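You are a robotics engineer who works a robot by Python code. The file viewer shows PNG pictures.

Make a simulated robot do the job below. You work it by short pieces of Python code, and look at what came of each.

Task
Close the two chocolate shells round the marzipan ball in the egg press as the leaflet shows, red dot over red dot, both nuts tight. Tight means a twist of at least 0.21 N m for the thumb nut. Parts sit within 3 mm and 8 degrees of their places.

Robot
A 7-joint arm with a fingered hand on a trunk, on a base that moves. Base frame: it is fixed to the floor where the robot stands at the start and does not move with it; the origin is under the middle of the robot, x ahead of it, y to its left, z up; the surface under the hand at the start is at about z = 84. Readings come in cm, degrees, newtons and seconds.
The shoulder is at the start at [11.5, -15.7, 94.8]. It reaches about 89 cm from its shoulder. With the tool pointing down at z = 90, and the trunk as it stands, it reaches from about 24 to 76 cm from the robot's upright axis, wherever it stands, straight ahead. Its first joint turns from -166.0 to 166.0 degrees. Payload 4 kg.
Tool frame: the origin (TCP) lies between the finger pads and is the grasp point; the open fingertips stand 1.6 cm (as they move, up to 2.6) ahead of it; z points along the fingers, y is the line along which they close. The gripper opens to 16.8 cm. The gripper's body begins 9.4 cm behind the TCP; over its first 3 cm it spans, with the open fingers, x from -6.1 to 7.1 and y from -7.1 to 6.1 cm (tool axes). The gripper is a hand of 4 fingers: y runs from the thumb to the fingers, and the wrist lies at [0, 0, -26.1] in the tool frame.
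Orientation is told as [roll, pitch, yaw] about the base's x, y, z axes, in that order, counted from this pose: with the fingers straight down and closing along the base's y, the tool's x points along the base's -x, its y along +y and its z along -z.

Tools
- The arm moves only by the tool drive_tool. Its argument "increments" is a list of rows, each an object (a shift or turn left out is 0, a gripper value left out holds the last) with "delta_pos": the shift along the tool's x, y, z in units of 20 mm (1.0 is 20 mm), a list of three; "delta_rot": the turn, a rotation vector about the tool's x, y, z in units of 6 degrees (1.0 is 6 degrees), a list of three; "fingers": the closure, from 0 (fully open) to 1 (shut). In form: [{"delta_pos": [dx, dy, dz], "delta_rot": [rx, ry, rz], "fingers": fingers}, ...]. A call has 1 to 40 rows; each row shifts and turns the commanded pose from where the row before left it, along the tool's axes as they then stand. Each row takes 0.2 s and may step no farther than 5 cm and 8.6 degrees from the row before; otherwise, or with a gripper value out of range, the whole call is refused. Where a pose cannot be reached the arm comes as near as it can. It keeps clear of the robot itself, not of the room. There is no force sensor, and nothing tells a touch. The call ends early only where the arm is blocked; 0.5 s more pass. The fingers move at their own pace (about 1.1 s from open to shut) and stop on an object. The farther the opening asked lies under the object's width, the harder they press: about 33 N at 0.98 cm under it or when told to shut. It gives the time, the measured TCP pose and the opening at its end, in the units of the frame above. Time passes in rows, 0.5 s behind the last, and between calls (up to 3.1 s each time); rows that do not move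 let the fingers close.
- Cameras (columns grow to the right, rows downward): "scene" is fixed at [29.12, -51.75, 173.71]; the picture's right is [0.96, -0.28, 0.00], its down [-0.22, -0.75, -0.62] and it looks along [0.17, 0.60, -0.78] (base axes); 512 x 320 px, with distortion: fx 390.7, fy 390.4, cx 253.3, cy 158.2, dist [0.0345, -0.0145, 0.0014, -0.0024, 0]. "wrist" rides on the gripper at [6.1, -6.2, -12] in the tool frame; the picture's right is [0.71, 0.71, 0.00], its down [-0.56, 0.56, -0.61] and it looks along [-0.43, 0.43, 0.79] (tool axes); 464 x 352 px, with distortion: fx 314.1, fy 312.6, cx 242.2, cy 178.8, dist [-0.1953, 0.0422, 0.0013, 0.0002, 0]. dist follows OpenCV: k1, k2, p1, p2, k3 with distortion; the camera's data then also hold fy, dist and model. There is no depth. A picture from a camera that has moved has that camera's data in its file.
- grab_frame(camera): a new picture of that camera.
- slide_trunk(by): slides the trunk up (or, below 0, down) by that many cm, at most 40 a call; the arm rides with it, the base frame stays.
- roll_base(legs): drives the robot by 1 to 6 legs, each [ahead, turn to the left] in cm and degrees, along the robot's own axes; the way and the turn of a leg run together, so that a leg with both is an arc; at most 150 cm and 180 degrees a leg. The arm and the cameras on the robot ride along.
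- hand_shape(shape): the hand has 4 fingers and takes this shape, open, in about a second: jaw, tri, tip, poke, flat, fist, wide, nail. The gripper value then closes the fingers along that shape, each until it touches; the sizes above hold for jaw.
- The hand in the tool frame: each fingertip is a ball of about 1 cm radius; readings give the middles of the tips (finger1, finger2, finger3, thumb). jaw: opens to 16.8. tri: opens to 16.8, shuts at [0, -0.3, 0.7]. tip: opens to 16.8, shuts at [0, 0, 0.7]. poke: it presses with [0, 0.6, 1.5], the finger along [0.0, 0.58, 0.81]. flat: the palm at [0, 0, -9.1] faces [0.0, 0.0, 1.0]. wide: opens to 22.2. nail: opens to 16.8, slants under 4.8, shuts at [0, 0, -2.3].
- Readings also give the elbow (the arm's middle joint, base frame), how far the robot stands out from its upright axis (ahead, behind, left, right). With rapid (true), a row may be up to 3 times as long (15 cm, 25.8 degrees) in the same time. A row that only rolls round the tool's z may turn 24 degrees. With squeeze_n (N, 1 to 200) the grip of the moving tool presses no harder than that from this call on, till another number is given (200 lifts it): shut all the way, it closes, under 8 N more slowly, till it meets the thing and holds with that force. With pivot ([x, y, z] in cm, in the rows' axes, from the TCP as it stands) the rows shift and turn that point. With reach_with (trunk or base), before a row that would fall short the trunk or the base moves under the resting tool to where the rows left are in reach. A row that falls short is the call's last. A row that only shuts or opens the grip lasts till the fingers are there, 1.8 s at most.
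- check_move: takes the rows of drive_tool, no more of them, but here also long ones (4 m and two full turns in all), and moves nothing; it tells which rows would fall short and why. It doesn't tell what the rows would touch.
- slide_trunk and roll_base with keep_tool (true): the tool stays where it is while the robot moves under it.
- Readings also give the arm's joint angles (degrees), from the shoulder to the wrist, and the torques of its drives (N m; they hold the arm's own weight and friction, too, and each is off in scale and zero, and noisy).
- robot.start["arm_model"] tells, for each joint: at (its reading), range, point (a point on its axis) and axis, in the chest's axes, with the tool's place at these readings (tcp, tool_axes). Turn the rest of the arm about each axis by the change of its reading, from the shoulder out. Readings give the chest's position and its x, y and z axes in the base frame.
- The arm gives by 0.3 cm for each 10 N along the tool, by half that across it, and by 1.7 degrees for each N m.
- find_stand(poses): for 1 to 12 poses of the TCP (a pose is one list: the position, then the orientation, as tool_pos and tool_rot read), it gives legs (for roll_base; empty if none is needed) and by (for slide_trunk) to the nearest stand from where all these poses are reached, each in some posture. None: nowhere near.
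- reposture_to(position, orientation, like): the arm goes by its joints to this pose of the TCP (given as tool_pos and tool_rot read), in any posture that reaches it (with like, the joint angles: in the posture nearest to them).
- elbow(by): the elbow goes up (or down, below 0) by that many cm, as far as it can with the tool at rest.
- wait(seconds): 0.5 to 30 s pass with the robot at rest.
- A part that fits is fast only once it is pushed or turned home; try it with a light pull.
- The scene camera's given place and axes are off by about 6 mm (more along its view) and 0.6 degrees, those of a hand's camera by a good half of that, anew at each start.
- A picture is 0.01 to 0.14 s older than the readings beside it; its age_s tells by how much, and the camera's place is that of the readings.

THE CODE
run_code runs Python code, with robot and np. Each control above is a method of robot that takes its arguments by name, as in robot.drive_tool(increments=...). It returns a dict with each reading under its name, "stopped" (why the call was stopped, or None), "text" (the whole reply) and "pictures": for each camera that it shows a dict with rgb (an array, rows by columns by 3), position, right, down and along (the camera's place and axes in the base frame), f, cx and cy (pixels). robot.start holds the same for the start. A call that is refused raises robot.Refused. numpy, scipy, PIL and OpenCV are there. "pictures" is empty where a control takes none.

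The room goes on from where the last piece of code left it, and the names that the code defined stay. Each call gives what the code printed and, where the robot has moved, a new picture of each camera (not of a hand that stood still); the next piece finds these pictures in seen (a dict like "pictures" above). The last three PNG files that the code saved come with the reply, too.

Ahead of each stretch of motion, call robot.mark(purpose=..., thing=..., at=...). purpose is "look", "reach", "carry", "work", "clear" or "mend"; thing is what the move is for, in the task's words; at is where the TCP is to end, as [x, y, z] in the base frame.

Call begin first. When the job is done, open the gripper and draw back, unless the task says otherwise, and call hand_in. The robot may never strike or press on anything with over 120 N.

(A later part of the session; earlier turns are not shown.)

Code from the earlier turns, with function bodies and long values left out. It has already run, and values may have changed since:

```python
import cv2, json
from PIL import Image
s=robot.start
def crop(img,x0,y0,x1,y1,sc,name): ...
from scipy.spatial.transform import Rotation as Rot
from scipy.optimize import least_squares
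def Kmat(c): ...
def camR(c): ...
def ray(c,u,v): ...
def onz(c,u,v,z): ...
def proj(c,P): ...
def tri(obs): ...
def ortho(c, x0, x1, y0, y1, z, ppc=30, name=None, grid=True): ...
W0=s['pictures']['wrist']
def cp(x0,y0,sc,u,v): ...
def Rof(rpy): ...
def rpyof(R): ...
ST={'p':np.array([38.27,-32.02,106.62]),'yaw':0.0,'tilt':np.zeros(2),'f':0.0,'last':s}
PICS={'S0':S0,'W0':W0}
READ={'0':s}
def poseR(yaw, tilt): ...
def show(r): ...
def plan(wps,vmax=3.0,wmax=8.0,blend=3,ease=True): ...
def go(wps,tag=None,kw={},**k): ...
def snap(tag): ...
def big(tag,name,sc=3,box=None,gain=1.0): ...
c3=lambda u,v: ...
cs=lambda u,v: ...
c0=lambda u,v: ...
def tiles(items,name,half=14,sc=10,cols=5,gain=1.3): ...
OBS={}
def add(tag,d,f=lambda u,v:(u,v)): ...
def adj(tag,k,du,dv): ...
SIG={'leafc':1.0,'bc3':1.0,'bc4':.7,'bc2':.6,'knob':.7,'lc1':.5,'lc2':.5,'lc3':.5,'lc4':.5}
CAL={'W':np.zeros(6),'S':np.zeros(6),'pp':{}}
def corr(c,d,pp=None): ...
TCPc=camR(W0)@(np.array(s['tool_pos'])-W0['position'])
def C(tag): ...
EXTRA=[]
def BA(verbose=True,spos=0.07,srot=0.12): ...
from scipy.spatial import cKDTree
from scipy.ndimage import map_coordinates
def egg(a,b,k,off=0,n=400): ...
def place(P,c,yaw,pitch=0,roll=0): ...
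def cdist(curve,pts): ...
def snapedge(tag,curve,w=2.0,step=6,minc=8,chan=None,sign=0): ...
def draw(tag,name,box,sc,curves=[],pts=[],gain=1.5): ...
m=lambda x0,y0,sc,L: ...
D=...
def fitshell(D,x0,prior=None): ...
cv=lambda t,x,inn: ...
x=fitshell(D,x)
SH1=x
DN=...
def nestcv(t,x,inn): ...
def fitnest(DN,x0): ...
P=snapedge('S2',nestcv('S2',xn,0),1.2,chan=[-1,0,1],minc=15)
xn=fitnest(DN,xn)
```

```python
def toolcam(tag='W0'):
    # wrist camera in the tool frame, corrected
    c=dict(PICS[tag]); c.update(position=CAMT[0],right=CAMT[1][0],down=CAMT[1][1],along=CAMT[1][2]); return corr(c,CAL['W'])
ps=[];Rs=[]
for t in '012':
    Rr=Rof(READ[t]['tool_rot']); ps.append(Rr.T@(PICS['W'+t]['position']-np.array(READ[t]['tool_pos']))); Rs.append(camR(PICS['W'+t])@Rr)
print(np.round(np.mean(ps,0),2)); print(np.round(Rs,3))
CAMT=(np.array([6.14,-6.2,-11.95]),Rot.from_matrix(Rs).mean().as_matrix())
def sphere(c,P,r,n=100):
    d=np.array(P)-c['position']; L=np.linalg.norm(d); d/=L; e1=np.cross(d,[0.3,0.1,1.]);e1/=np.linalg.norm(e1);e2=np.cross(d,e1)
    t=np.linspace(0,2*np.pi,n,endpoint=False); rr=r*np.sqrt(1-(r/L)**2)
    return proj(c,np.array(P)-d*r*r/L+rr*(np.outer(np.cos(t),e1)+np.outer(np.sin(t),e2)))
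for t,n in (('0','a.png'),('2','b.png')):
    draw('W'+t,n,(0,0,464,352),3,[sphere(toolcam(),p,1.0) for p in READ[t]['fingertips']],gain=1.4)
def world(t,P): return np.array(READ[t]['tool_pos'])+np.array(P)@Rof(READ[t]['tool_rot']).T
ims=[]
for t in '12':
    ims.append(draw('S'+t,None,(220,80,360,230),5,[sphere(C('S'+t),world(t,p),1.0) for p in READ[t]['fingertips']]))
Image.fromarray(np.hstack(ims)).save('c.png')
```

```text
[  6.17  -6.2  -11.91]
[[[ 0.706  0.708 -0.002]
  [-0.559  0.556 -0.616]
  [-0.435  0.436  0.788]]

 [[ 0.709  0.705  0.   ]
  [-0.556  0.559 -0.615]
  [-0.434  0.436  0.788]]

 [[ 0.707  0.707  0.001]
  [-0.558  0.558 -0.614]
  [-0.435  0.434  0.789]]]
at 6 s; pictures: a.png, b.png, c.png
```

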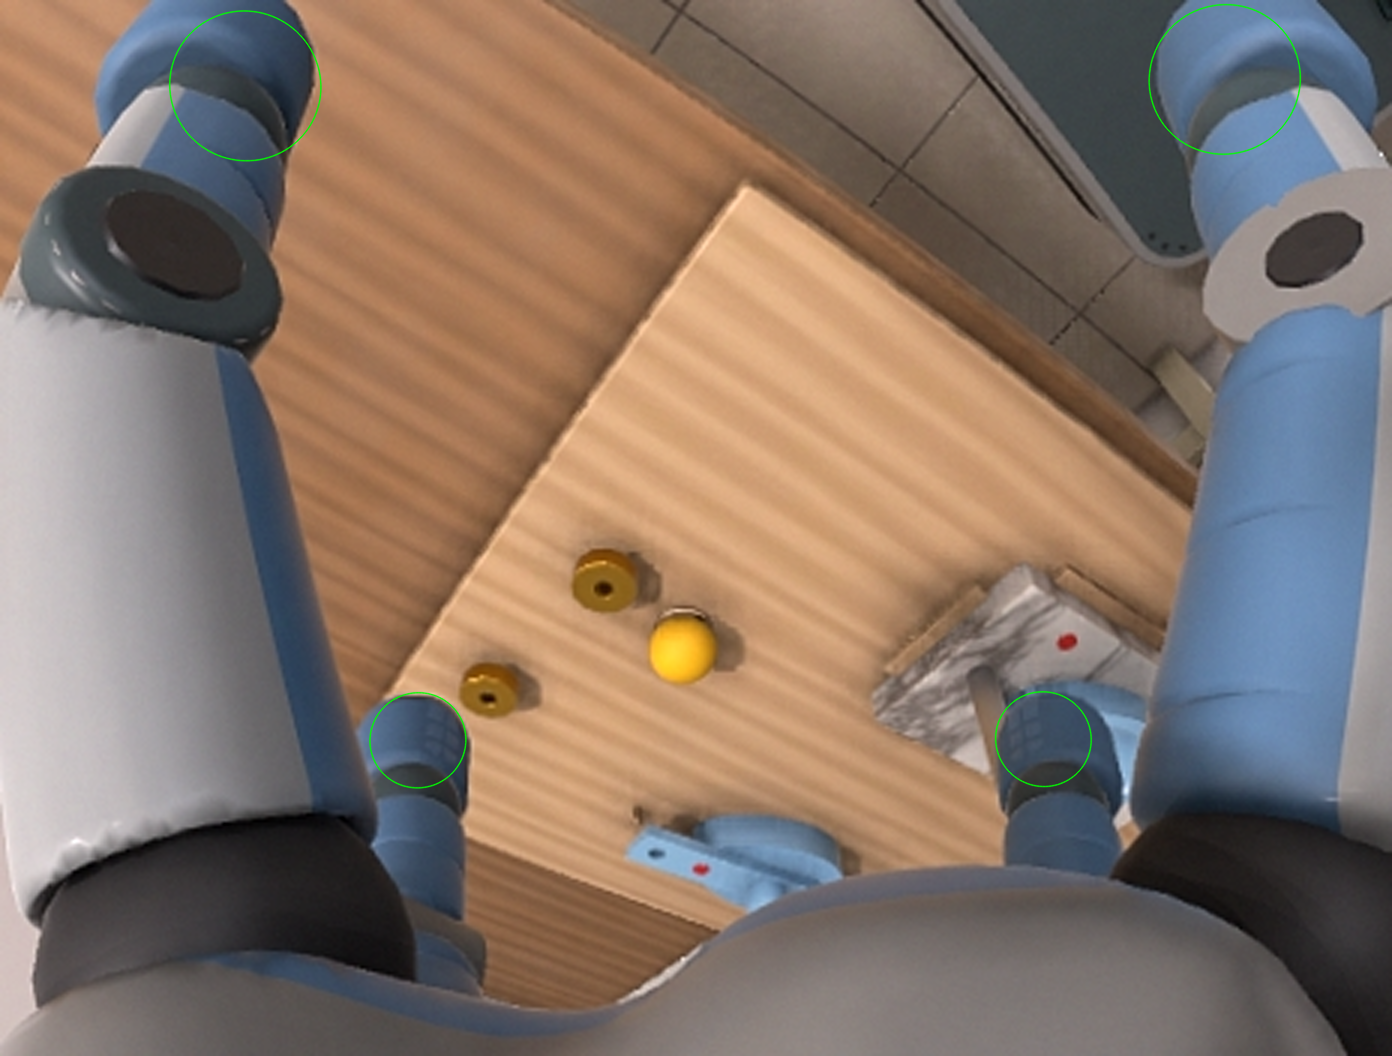

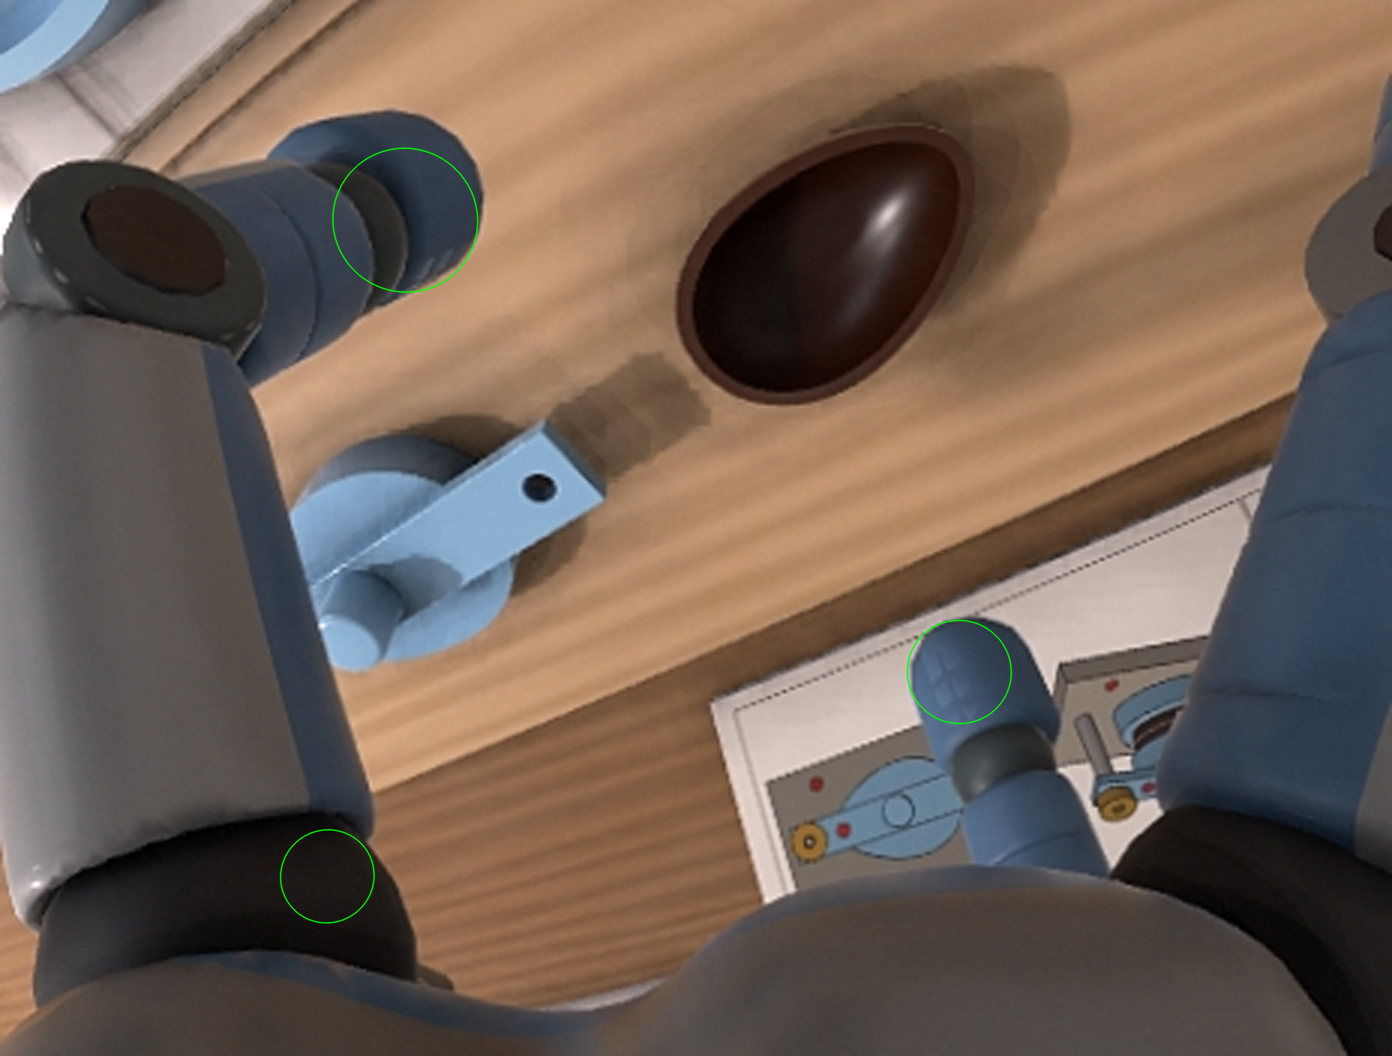

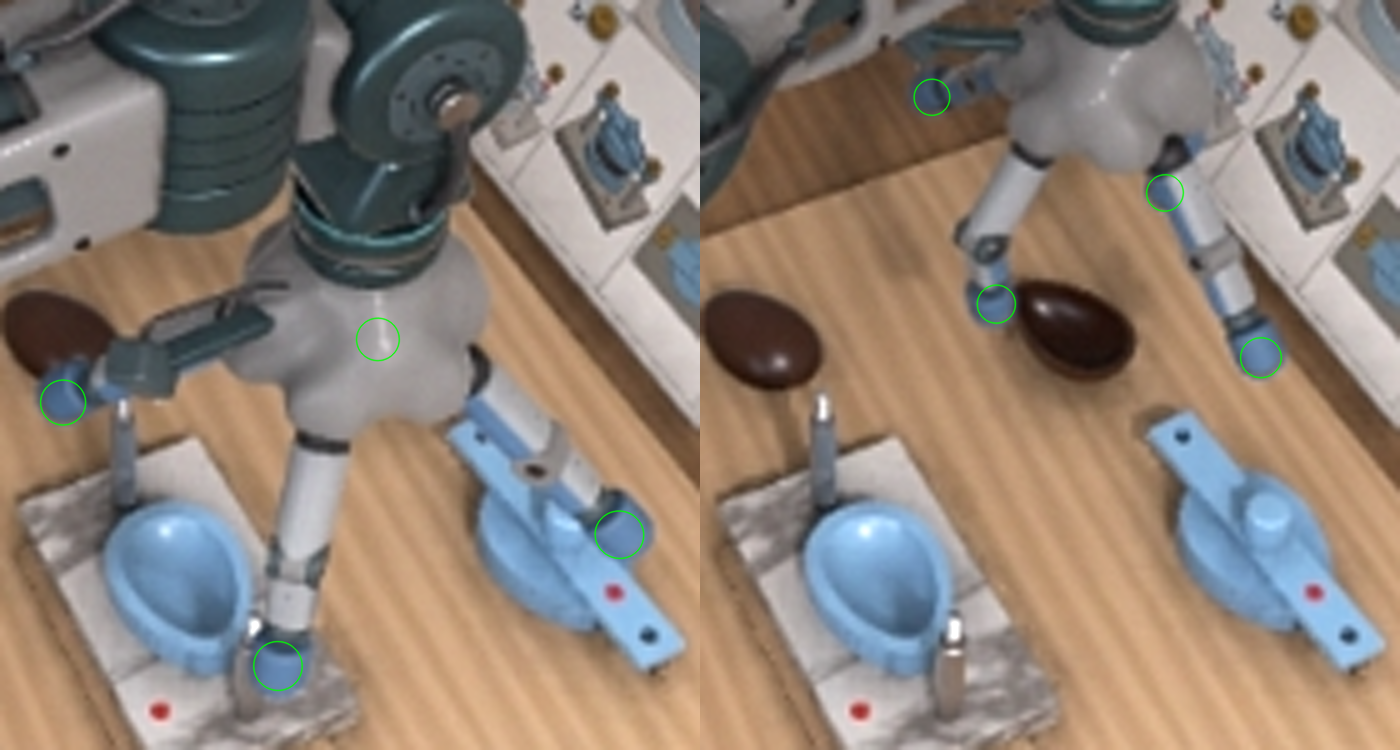

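```python
def toolplane(tag,axis,name=None,ext=(-15,15,-16,4),ppc=35,gain=1.5,off=0):
    t=tag[1:]; us=np.arange(ext[0],ext[1],1/ppc); zs=np.arange(ext[2],ext[3],1/ppc); U,Z=np.meshgrid(us,zs)
    P=np.zeros((U.size,3)); P[:,axis]=U.ravel();P[:,2]=Z.ravel();P[:,1-axis]=off
    uv=(proj(C(tag),world(t,P)) if tag[0]=='S' else proj(toolcam(),P)).reshape(U.shape+(2,)).astype(np.float32)
    im=cv2.remap(np.clip(np.asarray(PICS[tag]['rgb'])*gain,0,255).astype(np.uint8),uv[...,0],uv[...,1],cv2.INTER_CUBIC)
    for u in range(ext[0],ext[1]):
        cv2.putText(im,str(u),(int((u-ext[0])*ppc),12),0,.35,(255,255,0),1)
        for z in range(ext[2],ext[3]): cv2.circle(im,(int((u-ext[0])*ppc),int((z-ext[2])*ppc)),1,(0,255,0),-1)
    for z in range(ext[2],ext[3]): cv2.putText(im,str(z),(2,int((z-ext[2])*ppc)),0,.35,(255,255,0),1)
    if name: Image.fromarray(im).save(name)
    return im
toolplane('S1',0,'a.png');toolplane('S2',0,'b.png');toolplane('S2',1,'c.png')
sa=lambda u,v:cp(220,152,18,u,v); wa=lambda u,v:cp(225,0,6,u,v)
print('tipR',tri([(C('S2'),*sa(915,920)),(C('W1'),*wa(145,283))]))
print('shoulderR',tri([(C('S2'),*sa(910,1012)),(C('W1'),*wa(142,232))]))
print('shoulderL',tri([(C('S2'),*sa(440,212)),(C('W1'),*wa(1270,350))]))
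```

```text
tipR (array([46.6455206 , -6.4488673 , 96.19519782]), [array([-0.1,  0. ]), array([-0.1,  0.3])])
shoulderR (array([46.6276904 , -6.45703838, 93.90321854]), [array([-0.2,  0.1]), array([-0.2,  0.8])])
shoulderL (array([43.84656705,  6.78286206, 95.84590216]), [array([0.1, 0.1]), array([ 0.6, -0. ])])
at 6 s; pictures: a.png, b.png, c.png
```

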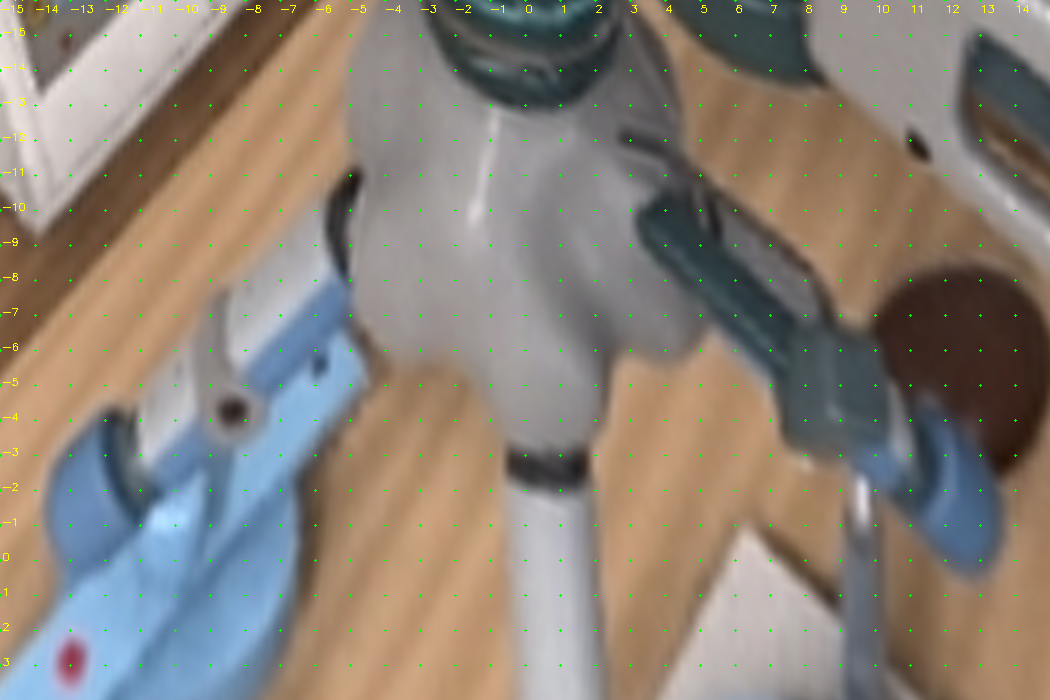

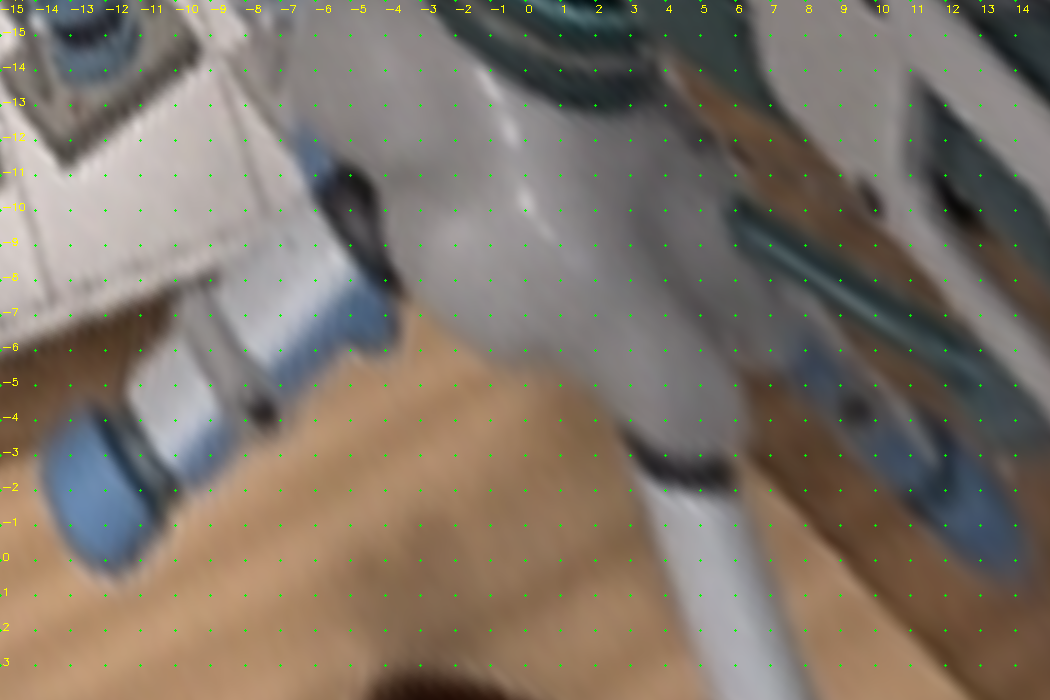

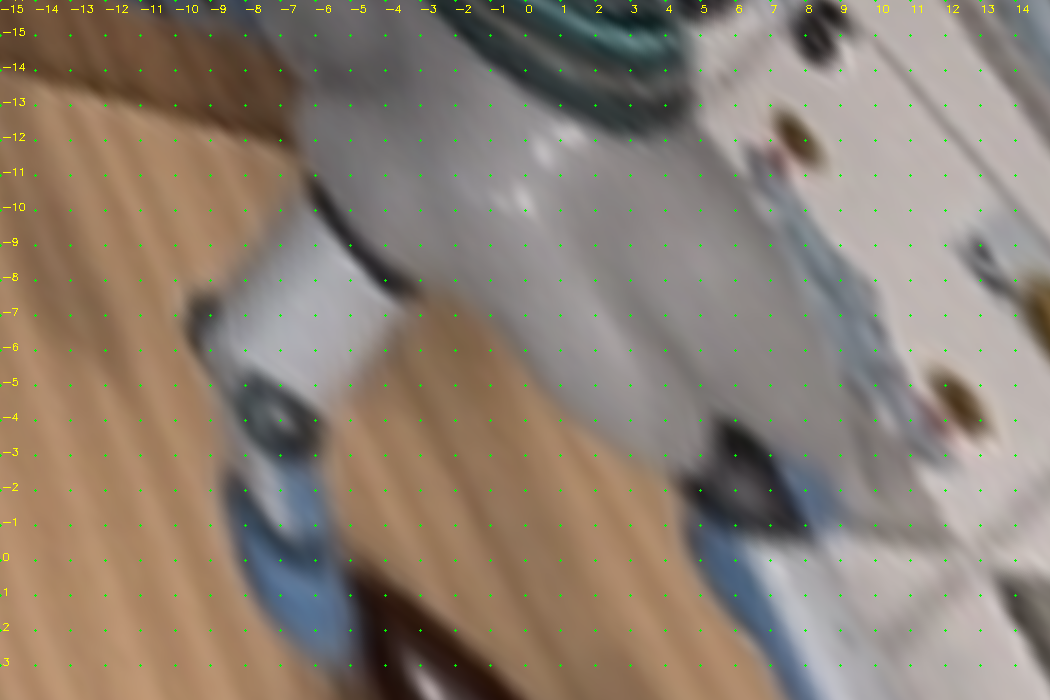

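```python
def gripcenter(a,b,k,x0,skew):
    E=egg(a,b,k,1.0,2000)[:,:2]; d=np.array([-np.sin(np.radians(skew)),np.cos(np.radians(skew))]); n=np.array([d[1],-d[0]])
    Q=E-[x0,0]; s_=Q@d; o=np.abs(Q@n); s1=s_[s_>0][o[s_>0].argmin()]; s2=s_[s_<0][o[s_<0].argmin()]
    return np.array([x0,0])+d*(s1+s2)/2, s1-s2-2
g,wd=gripcenter(4.29,2.87,.18,-0.3,16); print(g,wd)
G=place(np.array([[g[0],g[1],0]]),SH1[:3],SH1[3])[0]; print(G)
N=place(np.array([[g[0],g[1],0]]),xn[:3],xn[3])[0]; print(N)
rows,X=plan([dict(p=[G[0],G[1],88.35],yaw=-48),dict(p=[G[0],G[1],96]),dict(p=[N[0],N[1],102],yaw=115.4),dict(p=[N[0],N[1],91])],blend=1)
print(len(rows),robot.check_move(increments=rows)['text'])
r=go([dict(p=[G[0],G[1],91.8],yaw=-48,f=0.5,v=2,w=6)],tag='3')
draw('W3','a.png',(0,0,464,352),3,[cv('W3',SH1,0),cv('W3',SH1,1)]+[sphere(toolcam(),p,1.0) for p in r['fingertips']]);big('S3','b.png',6,(230,70,400,230),gain=1.3)
```

```text
[-0.31751692  0.06108878] 5.940332552845103
[61.1830978  15.39804727 87.79915328]
[45.35086774  1.06252339 89.51630198]
30 every row is in reach
fingertips at the last pose, as now bent (base frame): [[50.7, -10.2, 92.3], [39.7, -1.7, 90.3], [40.1, 12.2, 92.3], [51.2, 3.8, 90.3]]
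rows 6 aim [ 61.18  15.4   91.8  -48.     0.     0.     0.5 ]
stopped: None | t 8.3 pos [61.21, 15.36, 91.72] rot [-0.1, -0.1, -48.0] gap 8.28
 tips [[12.37, 0.06, -1.2], [0.0, 5.09, 0.8], [-12.43, 0.12, -1.32], [0.01, -5.06, 0.78]]
 q [13.4, -39.8, 27.9, 82.2, 0.4, 70.1, -16.0] 
 tq [-0.32, 0.03, -13.51, -6.22, -0.1, 0.04, 0.0] elbow [36.13, 3.24, 124.34] trunk [-51.2, 7.8]
at 8 s; pictures: scene, wrist, a.png, b.png
```

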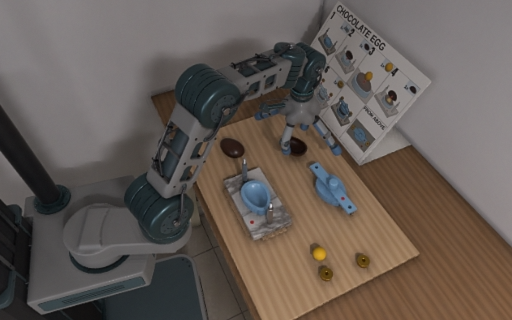

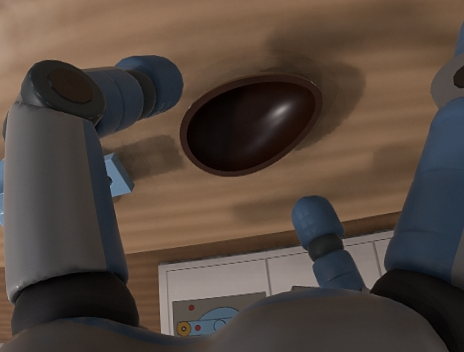

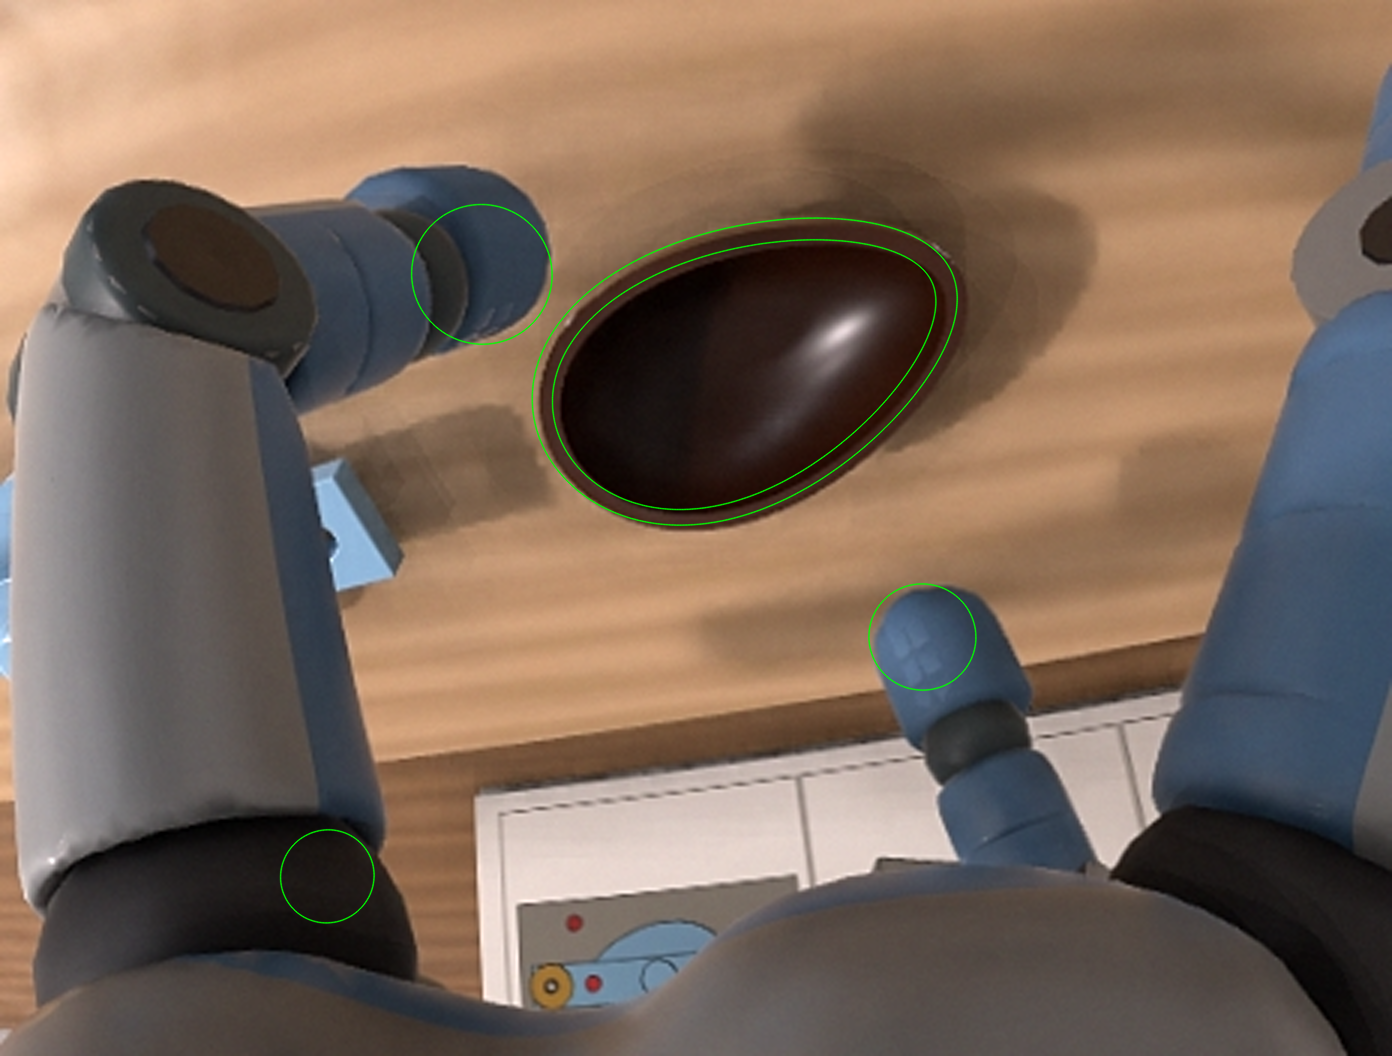

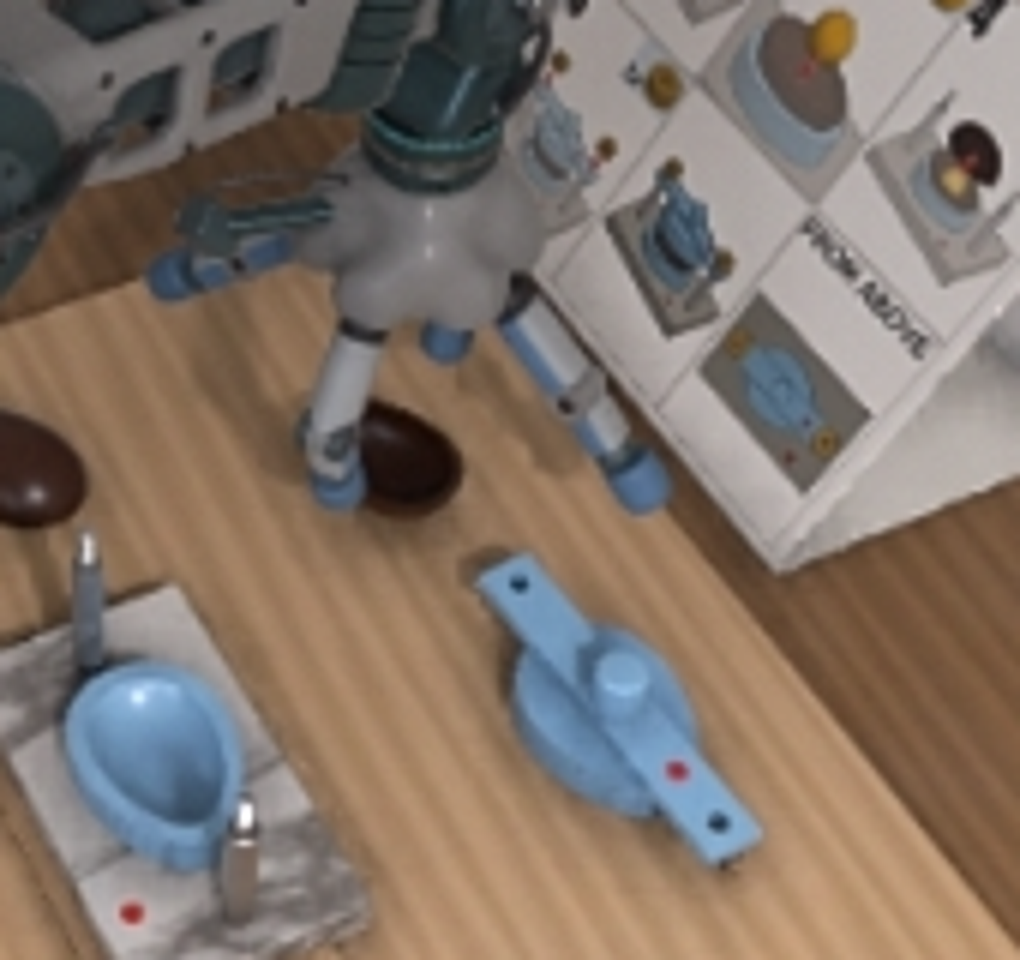

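```python
g=robot.grab_frame(camera='wrist'); print(g['text'])
for c in (PICS['W3'],seen['wrist'],g['pictures']['wrist']):
    print(c['position'],c['along'],c['right'], Rof(READ['3']['tool_rot']).T@(c['position']-np.array(READ['3']['tool_pos'])))
def campose_tool(c):
    R=camR(c).T@CAMT[1]; return np.array(c['position'])-R@CAMT[0],rpyof(R)
for t in '0123': print(t,np.round(campose_tool(PICS['W'+t]),2).tolist(),READ[t]['tool_pos'],READ[t]['tool_rot'])
print(ST['last']['text'])
```

```text
taken
[ 52.61  15.93 103.74] [ 0.6135 -0.0343 -0.789 ] [ 0.0521  0.9986 -0.0028] [  6.15712751  -6.03062953 -12.02025741]
[ 52.61  15.93 103.74] [ 0.6135 -0.0343 -0.789 ] [ 0.0521  0.9986 -0.0028] [  6.15712751  -6.03062953 -12.02025741]
[ 52.61  15.93 103.74] [ 0.6135 -0.0343 -0.789 ] [ 0.0521  0.9986 -0.0028] [  6.15712751  -6.03062953 -12.02025741]
0 [[38.23, -32.06, 106.53], [0.0, 0.03, -0.09]] [38.25, -31.97, 106.63] [-0.1, 0.0, 0.0]
1 [[50.04, -6.07, 105.06], [-0.2, 0.17, -32.68]] [50.03, -6.09, 105.05] [-0.2, 0.2, -32.8]
2 [[60.23, 13.42, 97.89], [-0.1, 0.1, -65.93]] [60.18, 13.33, 97.92] [0.0, 0.1, -65.9]
3 [[61.31, 15.48, 91.78], [-0.16, -0.09, -48.01]] [61.21, 15.36, 91.72] [-0.1, -0.1, -48.0]
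time: 8.3
tool_pos: [61.21, 15.36, 91.72]
tool_rot: [-0.1, -0.1, -48.0]
finger_gap: 8.28
shape: tip
fingertips: [[12.37, 0.06, -1.2], [0.0, 5.09, 0.8], [-12.43, 0.12, -1.32], [0.01, -5.06, 0.78]]
joint angles: [13.4, -39.8, 27.9, 82.2, 0.4, 70.1, -16.0]
joint torques: [-0.32, 0.03, -13.51, -6.22, -0.1, 0.04, 0.0]
elbow: [36.13, 3.24, 124.34]
joints allow a turn about the tool's z of: [200.0, -160.0]
trunk travel left (down, up): [-51.2, 7.8]
robot x, y, heading: [-0.13, 0.09, 0.0]
stands out: [71.1, 25.5, 26.7, 26.7]
chest position: [0.04, -0.08, 102.79]
chest axes: [[1.0, 0.0, -0.0001], [0.0, 1.0, -0.0001], [0.0001, 0.0001, 1.0]]
at 8 s; pictures: none, as the robot has not moved
```

```python
CAMT=(np.array([6.14,-6.16,-11.96]),np.array([[.7071,.7071,0],[-.5577,.5577,-.6148],[-.4347,.4347,.7887]]))
RAW={};AIM={'0':(np.array([38.27,-32.02,106.62]),poseR(0,[0,0])),'1':(np.array([50,-6,105.]),poseR(-33,[0,0])),'2':(np.array([60.3,13.5,98]),poseR(-66,[0,0])),'3':(ST['p'].copy(),poseR(-48,[0,0]))}
POSE={}
def fuse(t,wa=1.0):
    if t not in RAW: RAW[t]=PICS['W'+t]
    c=RAW[t]; Rc=camR(c).T@CAMT[1]; pc=np.array(c['position'])-Rc@CAMT[0]
    ws=np.array([1,1,wa]); p=(ws@np.array([pc,READ[t]['tool_pos'],AIM[t][0]]))/ws.sum()
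    R=Rot.from_matrix([Rc,Rof(READ[t]['tool_rot']),AIM[t][1]]).mean(weights=ws).as_matrix()
    POSE[t]=(p,R); n=dict(c); Rn=CAMT[1]@R.T; n.update(position=p+R@CAMT[0],right=Rn[0],down=Rn[1],along=Rn[2]); PICS['W'+t]=n
    return pc,rpyof(Rc)
for t in '0123': fuse(t)
def snap(tag,wa=1.0):
    READ[tag]=ST['last']; AIM[tag]=(ST['p'].copy(),poseR(ST['yaw'],ST['tilt'])); RAW.pop(tag,None)
    for cam,l in (('scene','S'),('wrist','W')):
        g=robot.grab_frame(camera=cam); PICS[l+tag]=g['pictures'][cam]
    pc,rc=fuse(tag,wa); print(' campose',np.round(pc,2),np.round(rc,2))
def world(t,P): return POSE[t][0]+np.array(P)@POSE[t][1].T
def blob(tag,u,v,r=6,kind='red'):
    im=np.asarray(PICS[tag]['rgb']).astype(float)
    for _ in range(3):
        Y,X=np.mgrid[0:im.shape[0],0:im.shape[1]]; M=(X-u)**2+(Y-v)**2<=r*r
        f={'red':(im[...,0]-im[...,1])/(im.sum(2)+20),'dark':-im.sum(2),'yellow':(im[...,0]+im[...,1]-2*im[...,2])/(im.sum(2)+20)}[kind]
        lo,hi=np.percentile(f[M],15),np.percentile(f[M],95); w=np.clip((f-lo)/(hi-lo)*2-.5,0,1)*M
        u,v=(w*X).sum()/w.sum(),(w*Y).sum()/w.sum()
    return (u,v)
add('W3',dict(lc1=(396,575),leafc=(475,795)),c3)
OBS[('W3','leafdot1')]=blob('W3',*c3(574,923),6);OBS[('W3','leafdot2')]=blob('W3',*c3(593,983),5)
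PT=BA(spos=0.045,srot=0.07)
P=snapedge('W3',cv('W3',SH1,1)+[2.3,1.3],1.8,minc=5); D[('W3',1)]=P
P=snapedge('W3',cv('W3',SH1,0)+[2.3,1.3],1.8); D[('W3',0)]=P[(P-[250,125])@[0.3,0.95]>0]
SH1=fitshell(D,SH1); xn=fitnest(DN,xn)
```

```text
cost 12.60663858729357 n 48
W [-0.05 -0.03  0.05 -0.12 -0.17 -0.07] sd [0.17 0.2  0.22 0.16 0.18 0.18]
S [ 0.01  0.02 -1.3  -0.02 -0.09  0.09] sd [0.42 0.41 0.41 0.23 0.23 0.25]
W0 [-0.01  0.   -0.01 -0.    0.01 -0.  ]
W1 [ 0.02  0.01  0.   -0.   -0.01  0.02]
W2 [-0.01  0.02  0.01  0.01 -0.03 -0.02]
W3 [-0.   -0.03 -0.01 -0.    0.03  0.  ]
ball [ 55.63 -17.59  86.81] [0.12 0.15 0.29]
bc2 [49.14 11.52 86.53] [0.69 1.77 2.73]
bc3 [52.28 -7.47 86.94] [0.17 0.19 0.38]
bc4 [41.76 -8.53 86.12] [0.22 0.49 0.63]
bdot [42.31 -5.13 87.18] [0.17 0.3  0.39]
knob [66.05 -1.11 90.05] [0.13 0.15 0.28]
lc1 [65.32  7.75 88.05] [0.14 0.15 0.28]
lc2 [62.59  7.08 88.04] [0.13 0.16 0.28]
lc3 [66.71 -9.86 87.87] [0.16 0.15 0.32]
lc4 [69.18 -9.28 88.19] [0.17 0.14 0.32]
ldot [66.97 -5.46 88.23] [0.14 0.15 0.31]
leafc [78.18  5.88 84.38] [0.22 0.16 0.33]
leafdot1 [79.57  9.53 88.44] [0.16 0.14 0.29]
leafdot2 [80.41 10.17 90.13] [0.17 0.14 0.28]
lholeL [64.3   6.16 88.01] [0.12 0.15 0.27]
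lholeR [67.64 -8.29 88.16] [0.13 0.14 0.31]
nutA [ 55.42 -22.63  86.86] [0.2  0.18 0.38]
nutB [ 65.15 -22.02  86.86] [0.2  0.16 0.37]
big {('S2', 'bc3'): [0.2, 1.2]}
[ 6.10280e+01  1.58070e+01  8.79190e+01  1.16686e+02 -5.80000e-02
 -2.02700e+00  4.29100e+00  2.85200e+00  1.88000e-01  3.90000e-01] 
 sd [0.01 0.01 0.03 0.34 0.42 0.56 0.01 0.01 0.   0.01] rms 0.21847007050591727
[ 45.262   0.825  89.573 -80.533   3.951   2.654   0.193   0.853] 0.3434714084017511
at 8 s; pictures: none, as the robot has not moved
```

```python
g,wd=gripcenter(4.29,2.86,.185,-0.3,15.3)
G=place(np.array([[g[0],g[1],0]]),SH1[:3],SH1[3])[0]; print(G,wd)
r=go([dict(p=[G[0],G[1],88.42],f=0.56,v=1.2)],blend=2)
r=go([dict(f=1.0)],blend=1,kw=dict(squeeze_n=4),tag='4')
draw('W4','a.png',(0,0,464,352),3,[cv('W4',SH1,0),cv('W4',SH1,1)]+[sphere(toolcam(),p,1.0) for p in r['fingertips']]);big('S4','b.png',6,(230,70,400,230),gain=1.3)
```

```text
[61.11494797 15.49613095 87.91858341] 5.910876189216337
rows 4 aim [ 61.11  15.5   88.42 -48.     0.     0.     0.56]
stopped: None | t 9.4 pos [61.0, 15.33, 88.37] rot [-0.1, -0.1, -48.0] gap 7.38
 tips [[12.36, -0.02, -1.3], [0.06, 4.64, 0.63], [-12.43, 0.12, -1.32], [-0.03, -4.61, 0.56]]
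 q [14.2, -40.8, 30.0, 85.7, 0.3, 64.5, -15.7] 
 tq [0.11, 0.12, -13.71, -5.93, -0.14, -0.05, 0.03] elbow [36.5, 3.0, 123.84] trunk [-51.2, 7.8]
rows 1 aim [ 61.11  15.5   88.42 -48.     0.     0.     1.  ]
stopped: None | t 10.9 pos [61.0, 15.36, 88.41] rot [-0.1, -0.1, -48.0] gap 5.56
 tips [[11.39, 0.01, -0.4], [-0.03, 3.73, 0.74], [-11.41, 0.04, -0.35], [0.03, -3.76, 0.54]]
 q [14.2, -40.8, 30.0, 85.7, 0.3, 64.5, -15.7] 
 tq [-0.07, 0.47, -13.47, -6.11, -0.04, 0.0, -0.03] elbow [36.5, 3.0, 123.84] trunk [-51.2, 7.8]
 campose [61.17 15.19 88.51] [ -0.13  -0.1  -47.98]
at 11 s; pictures: scene, wrist, a.png, b.png
```

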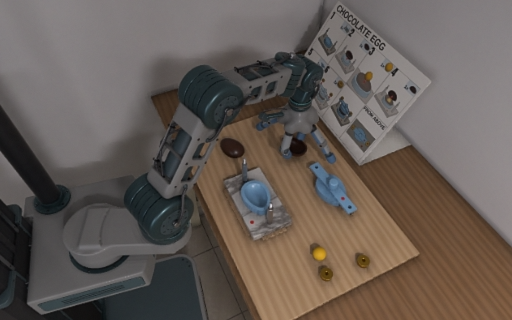

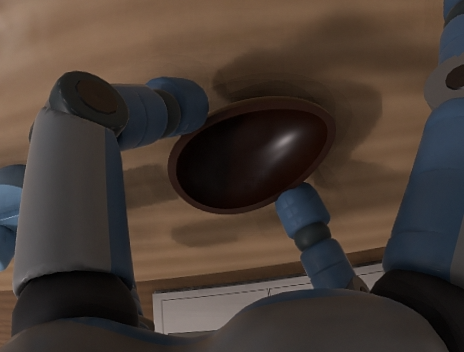

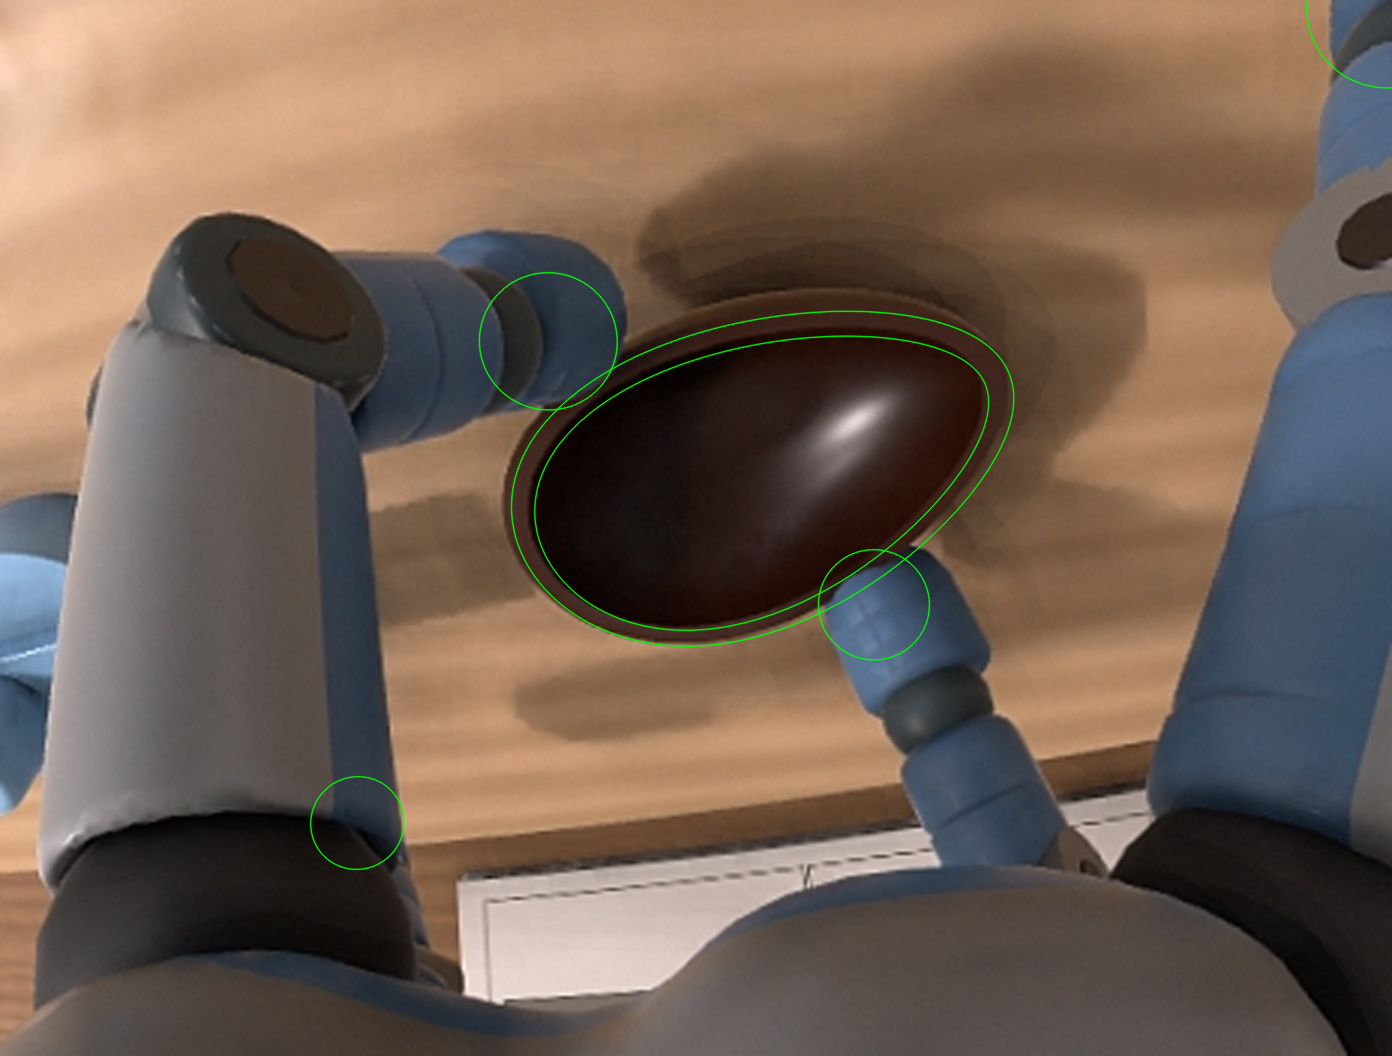

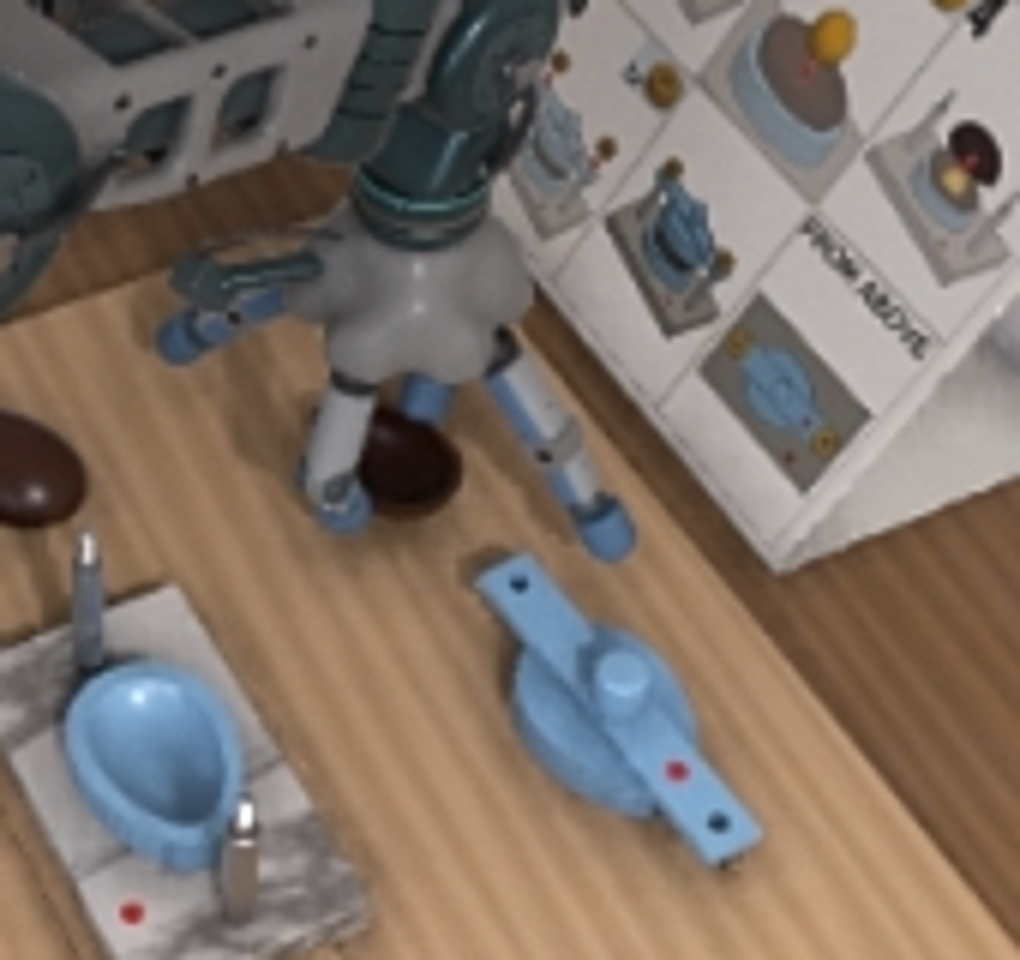

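```python
N=place(np.array([[g[0],g[1],0]]),xn[:3],xn[3])[0]; print(N)
robot.mark(purpose='carry',thing='lower chocolate shell',at=[N[0],N[1],91.2])
r=go([dict(p=[G[0],G[1],92],v=1.6),dict(p=[58.5,13,100.5],yaw=-5),dict(p=[N[0],N[1],101.0],yaw=114.8)],wmax=8.3,tag='5')
ncv=lambda t,i:nestcv(t,xn,i)
draw('W5','a.png',(0,0,464,352),3,[ncv('W5',0),ncv('W5',1)]);big('S5','b.png',6,(190,90,360,250),gain=1.3)
```

```text
[45.27114264  1.1474153  89.57326257]
rows 24 aim [ 45.27   1.15 101.   114.8    0.     0.     1.  ]
stopped: None | t 17.5 pos [45.33, 0.96, 101.08] rot [0.3, 0.2, 114.7] gap 5.55
 tips [[10.75, -0.01, -0.11], [-0.03, 3.73, 0.74], [-10.71, -0.01, -0.01], [0.03, -3.53, 0.6]]
 q [97.4, -118.8, 31.0, 58.5, -9.8, 90.8, -173.5] 
 tq [0.16, 0.65, -14.33, -6.51, 0.05, -0.03, -0.01] elbow [19.25, -10.24, 123.33] trunk [-51.2, 7.8]
 campose [ 45.44   1.04 101.06] [3.7000e-01 1.0000e-01 1.1462e+02]
at 17 s; pictures: scene, wrist, a.png, b.png
```

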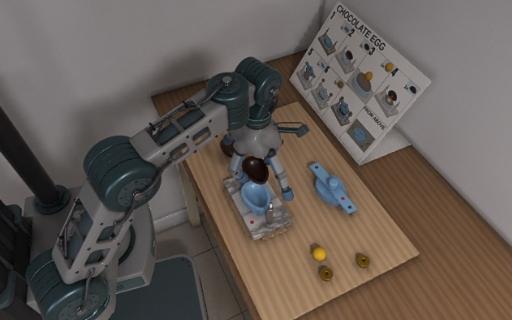

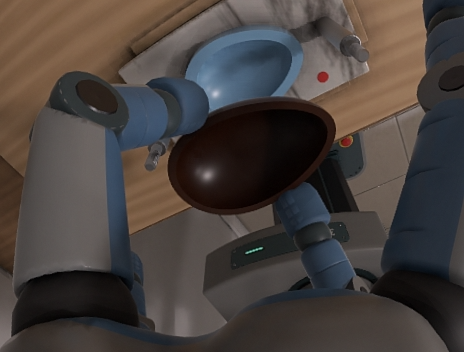

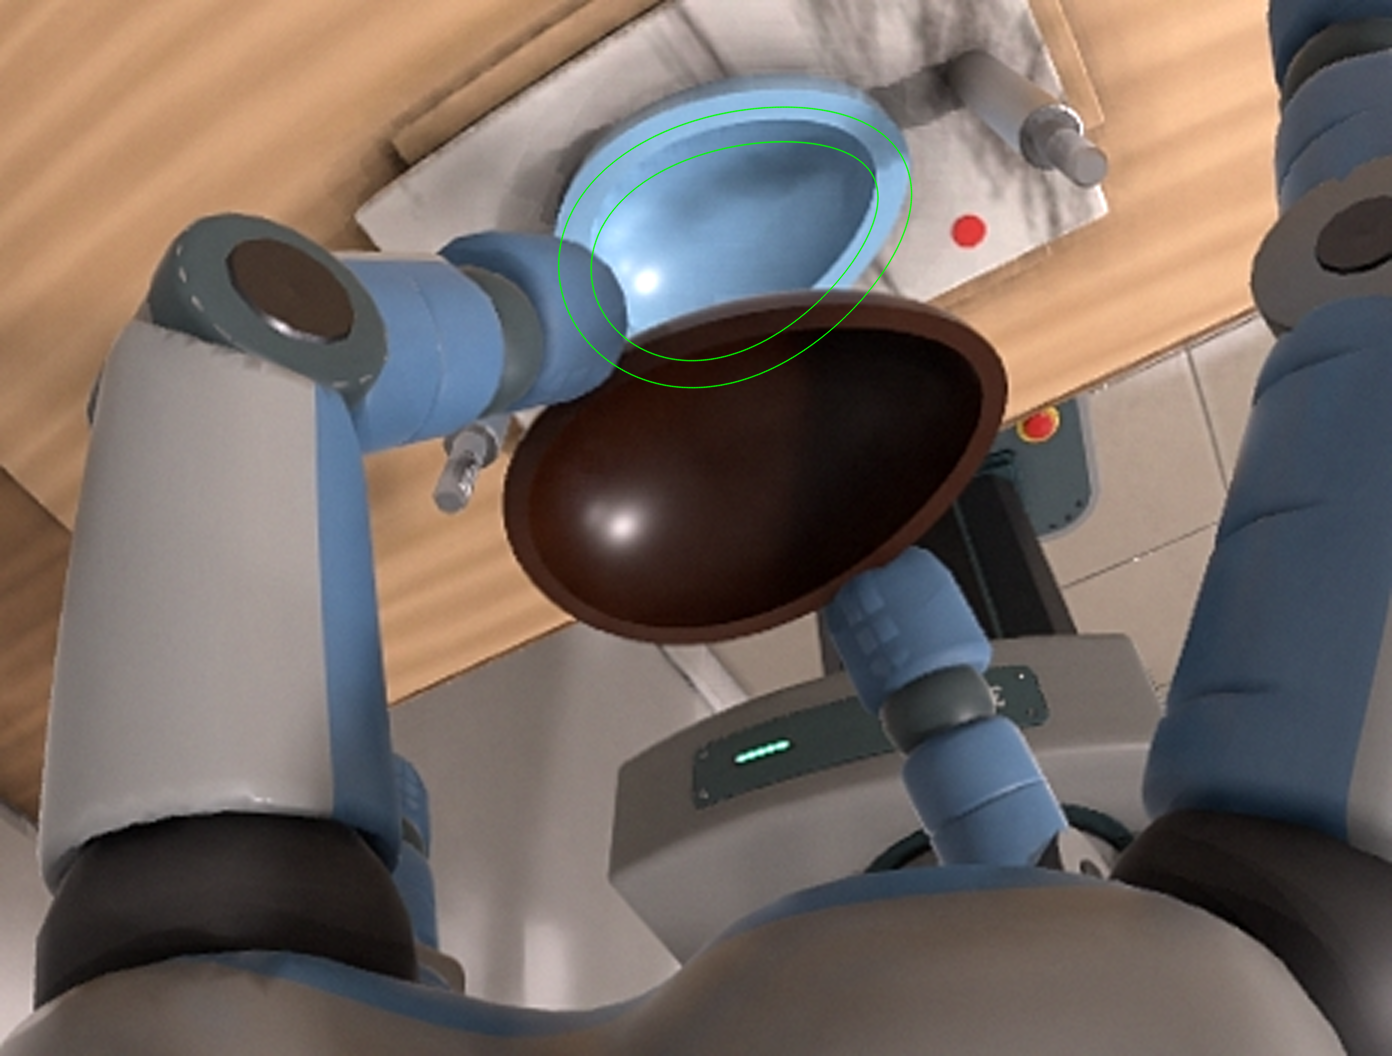

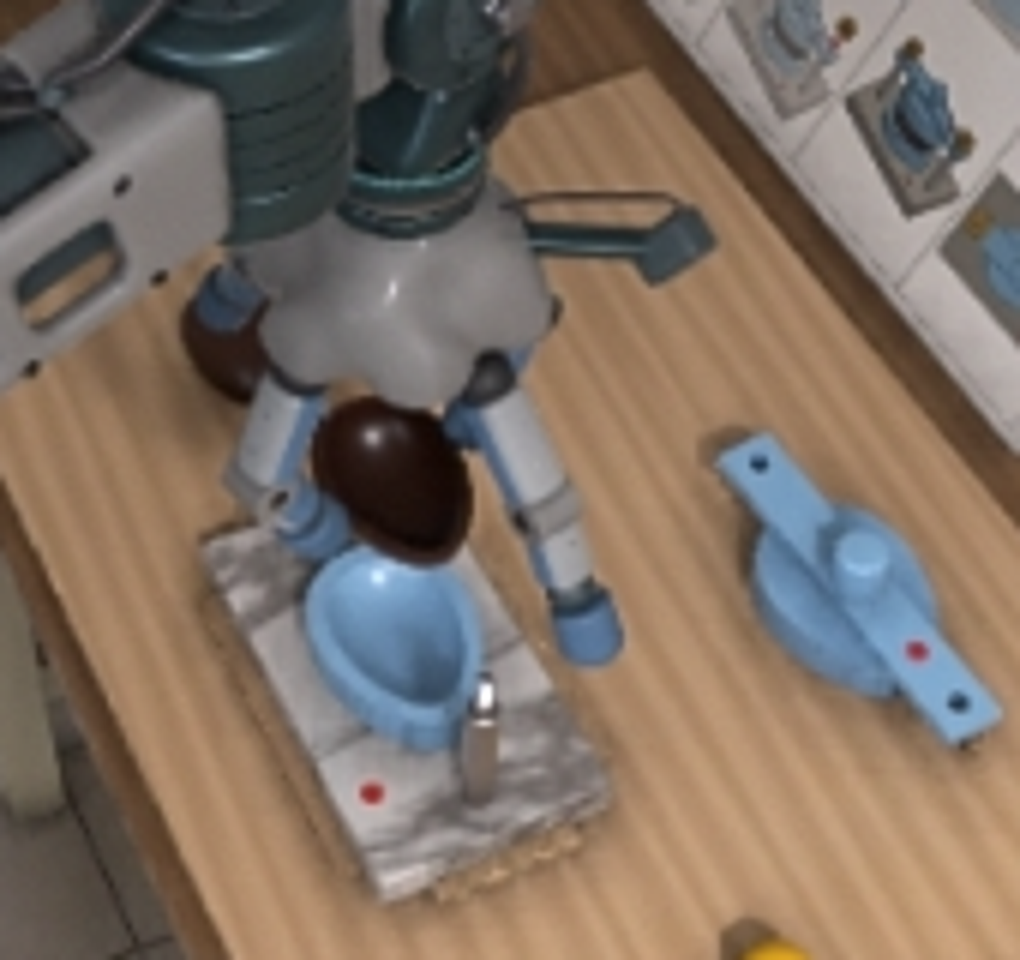

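```python
OBS[('W5','bdot')]=blob('W5',*c3(968,231),9)
add('W5',dict(tipR=(1088,166),tipL=(451,497),bc2=(356,217),bc4=(1109,211),shR=(1052,137),shL=(473,445)),c3)
add('W1',dict(tipR=(145,283),shR=(142,234),shL=(1276,352)),wa)
add('S2',dict(tipR=(915,920),shR=(910,1012),shL=(440,212),tipL=(440,125)),sa)
tiles([(t,k,*OBS[(t,k)]) for (t,k) in OBS if t=='W5' or k in('tipR','tipL','shR','shL')],'a.png',half=14,sc=10)
```

```text
at 17 s; pictures: a.png
```

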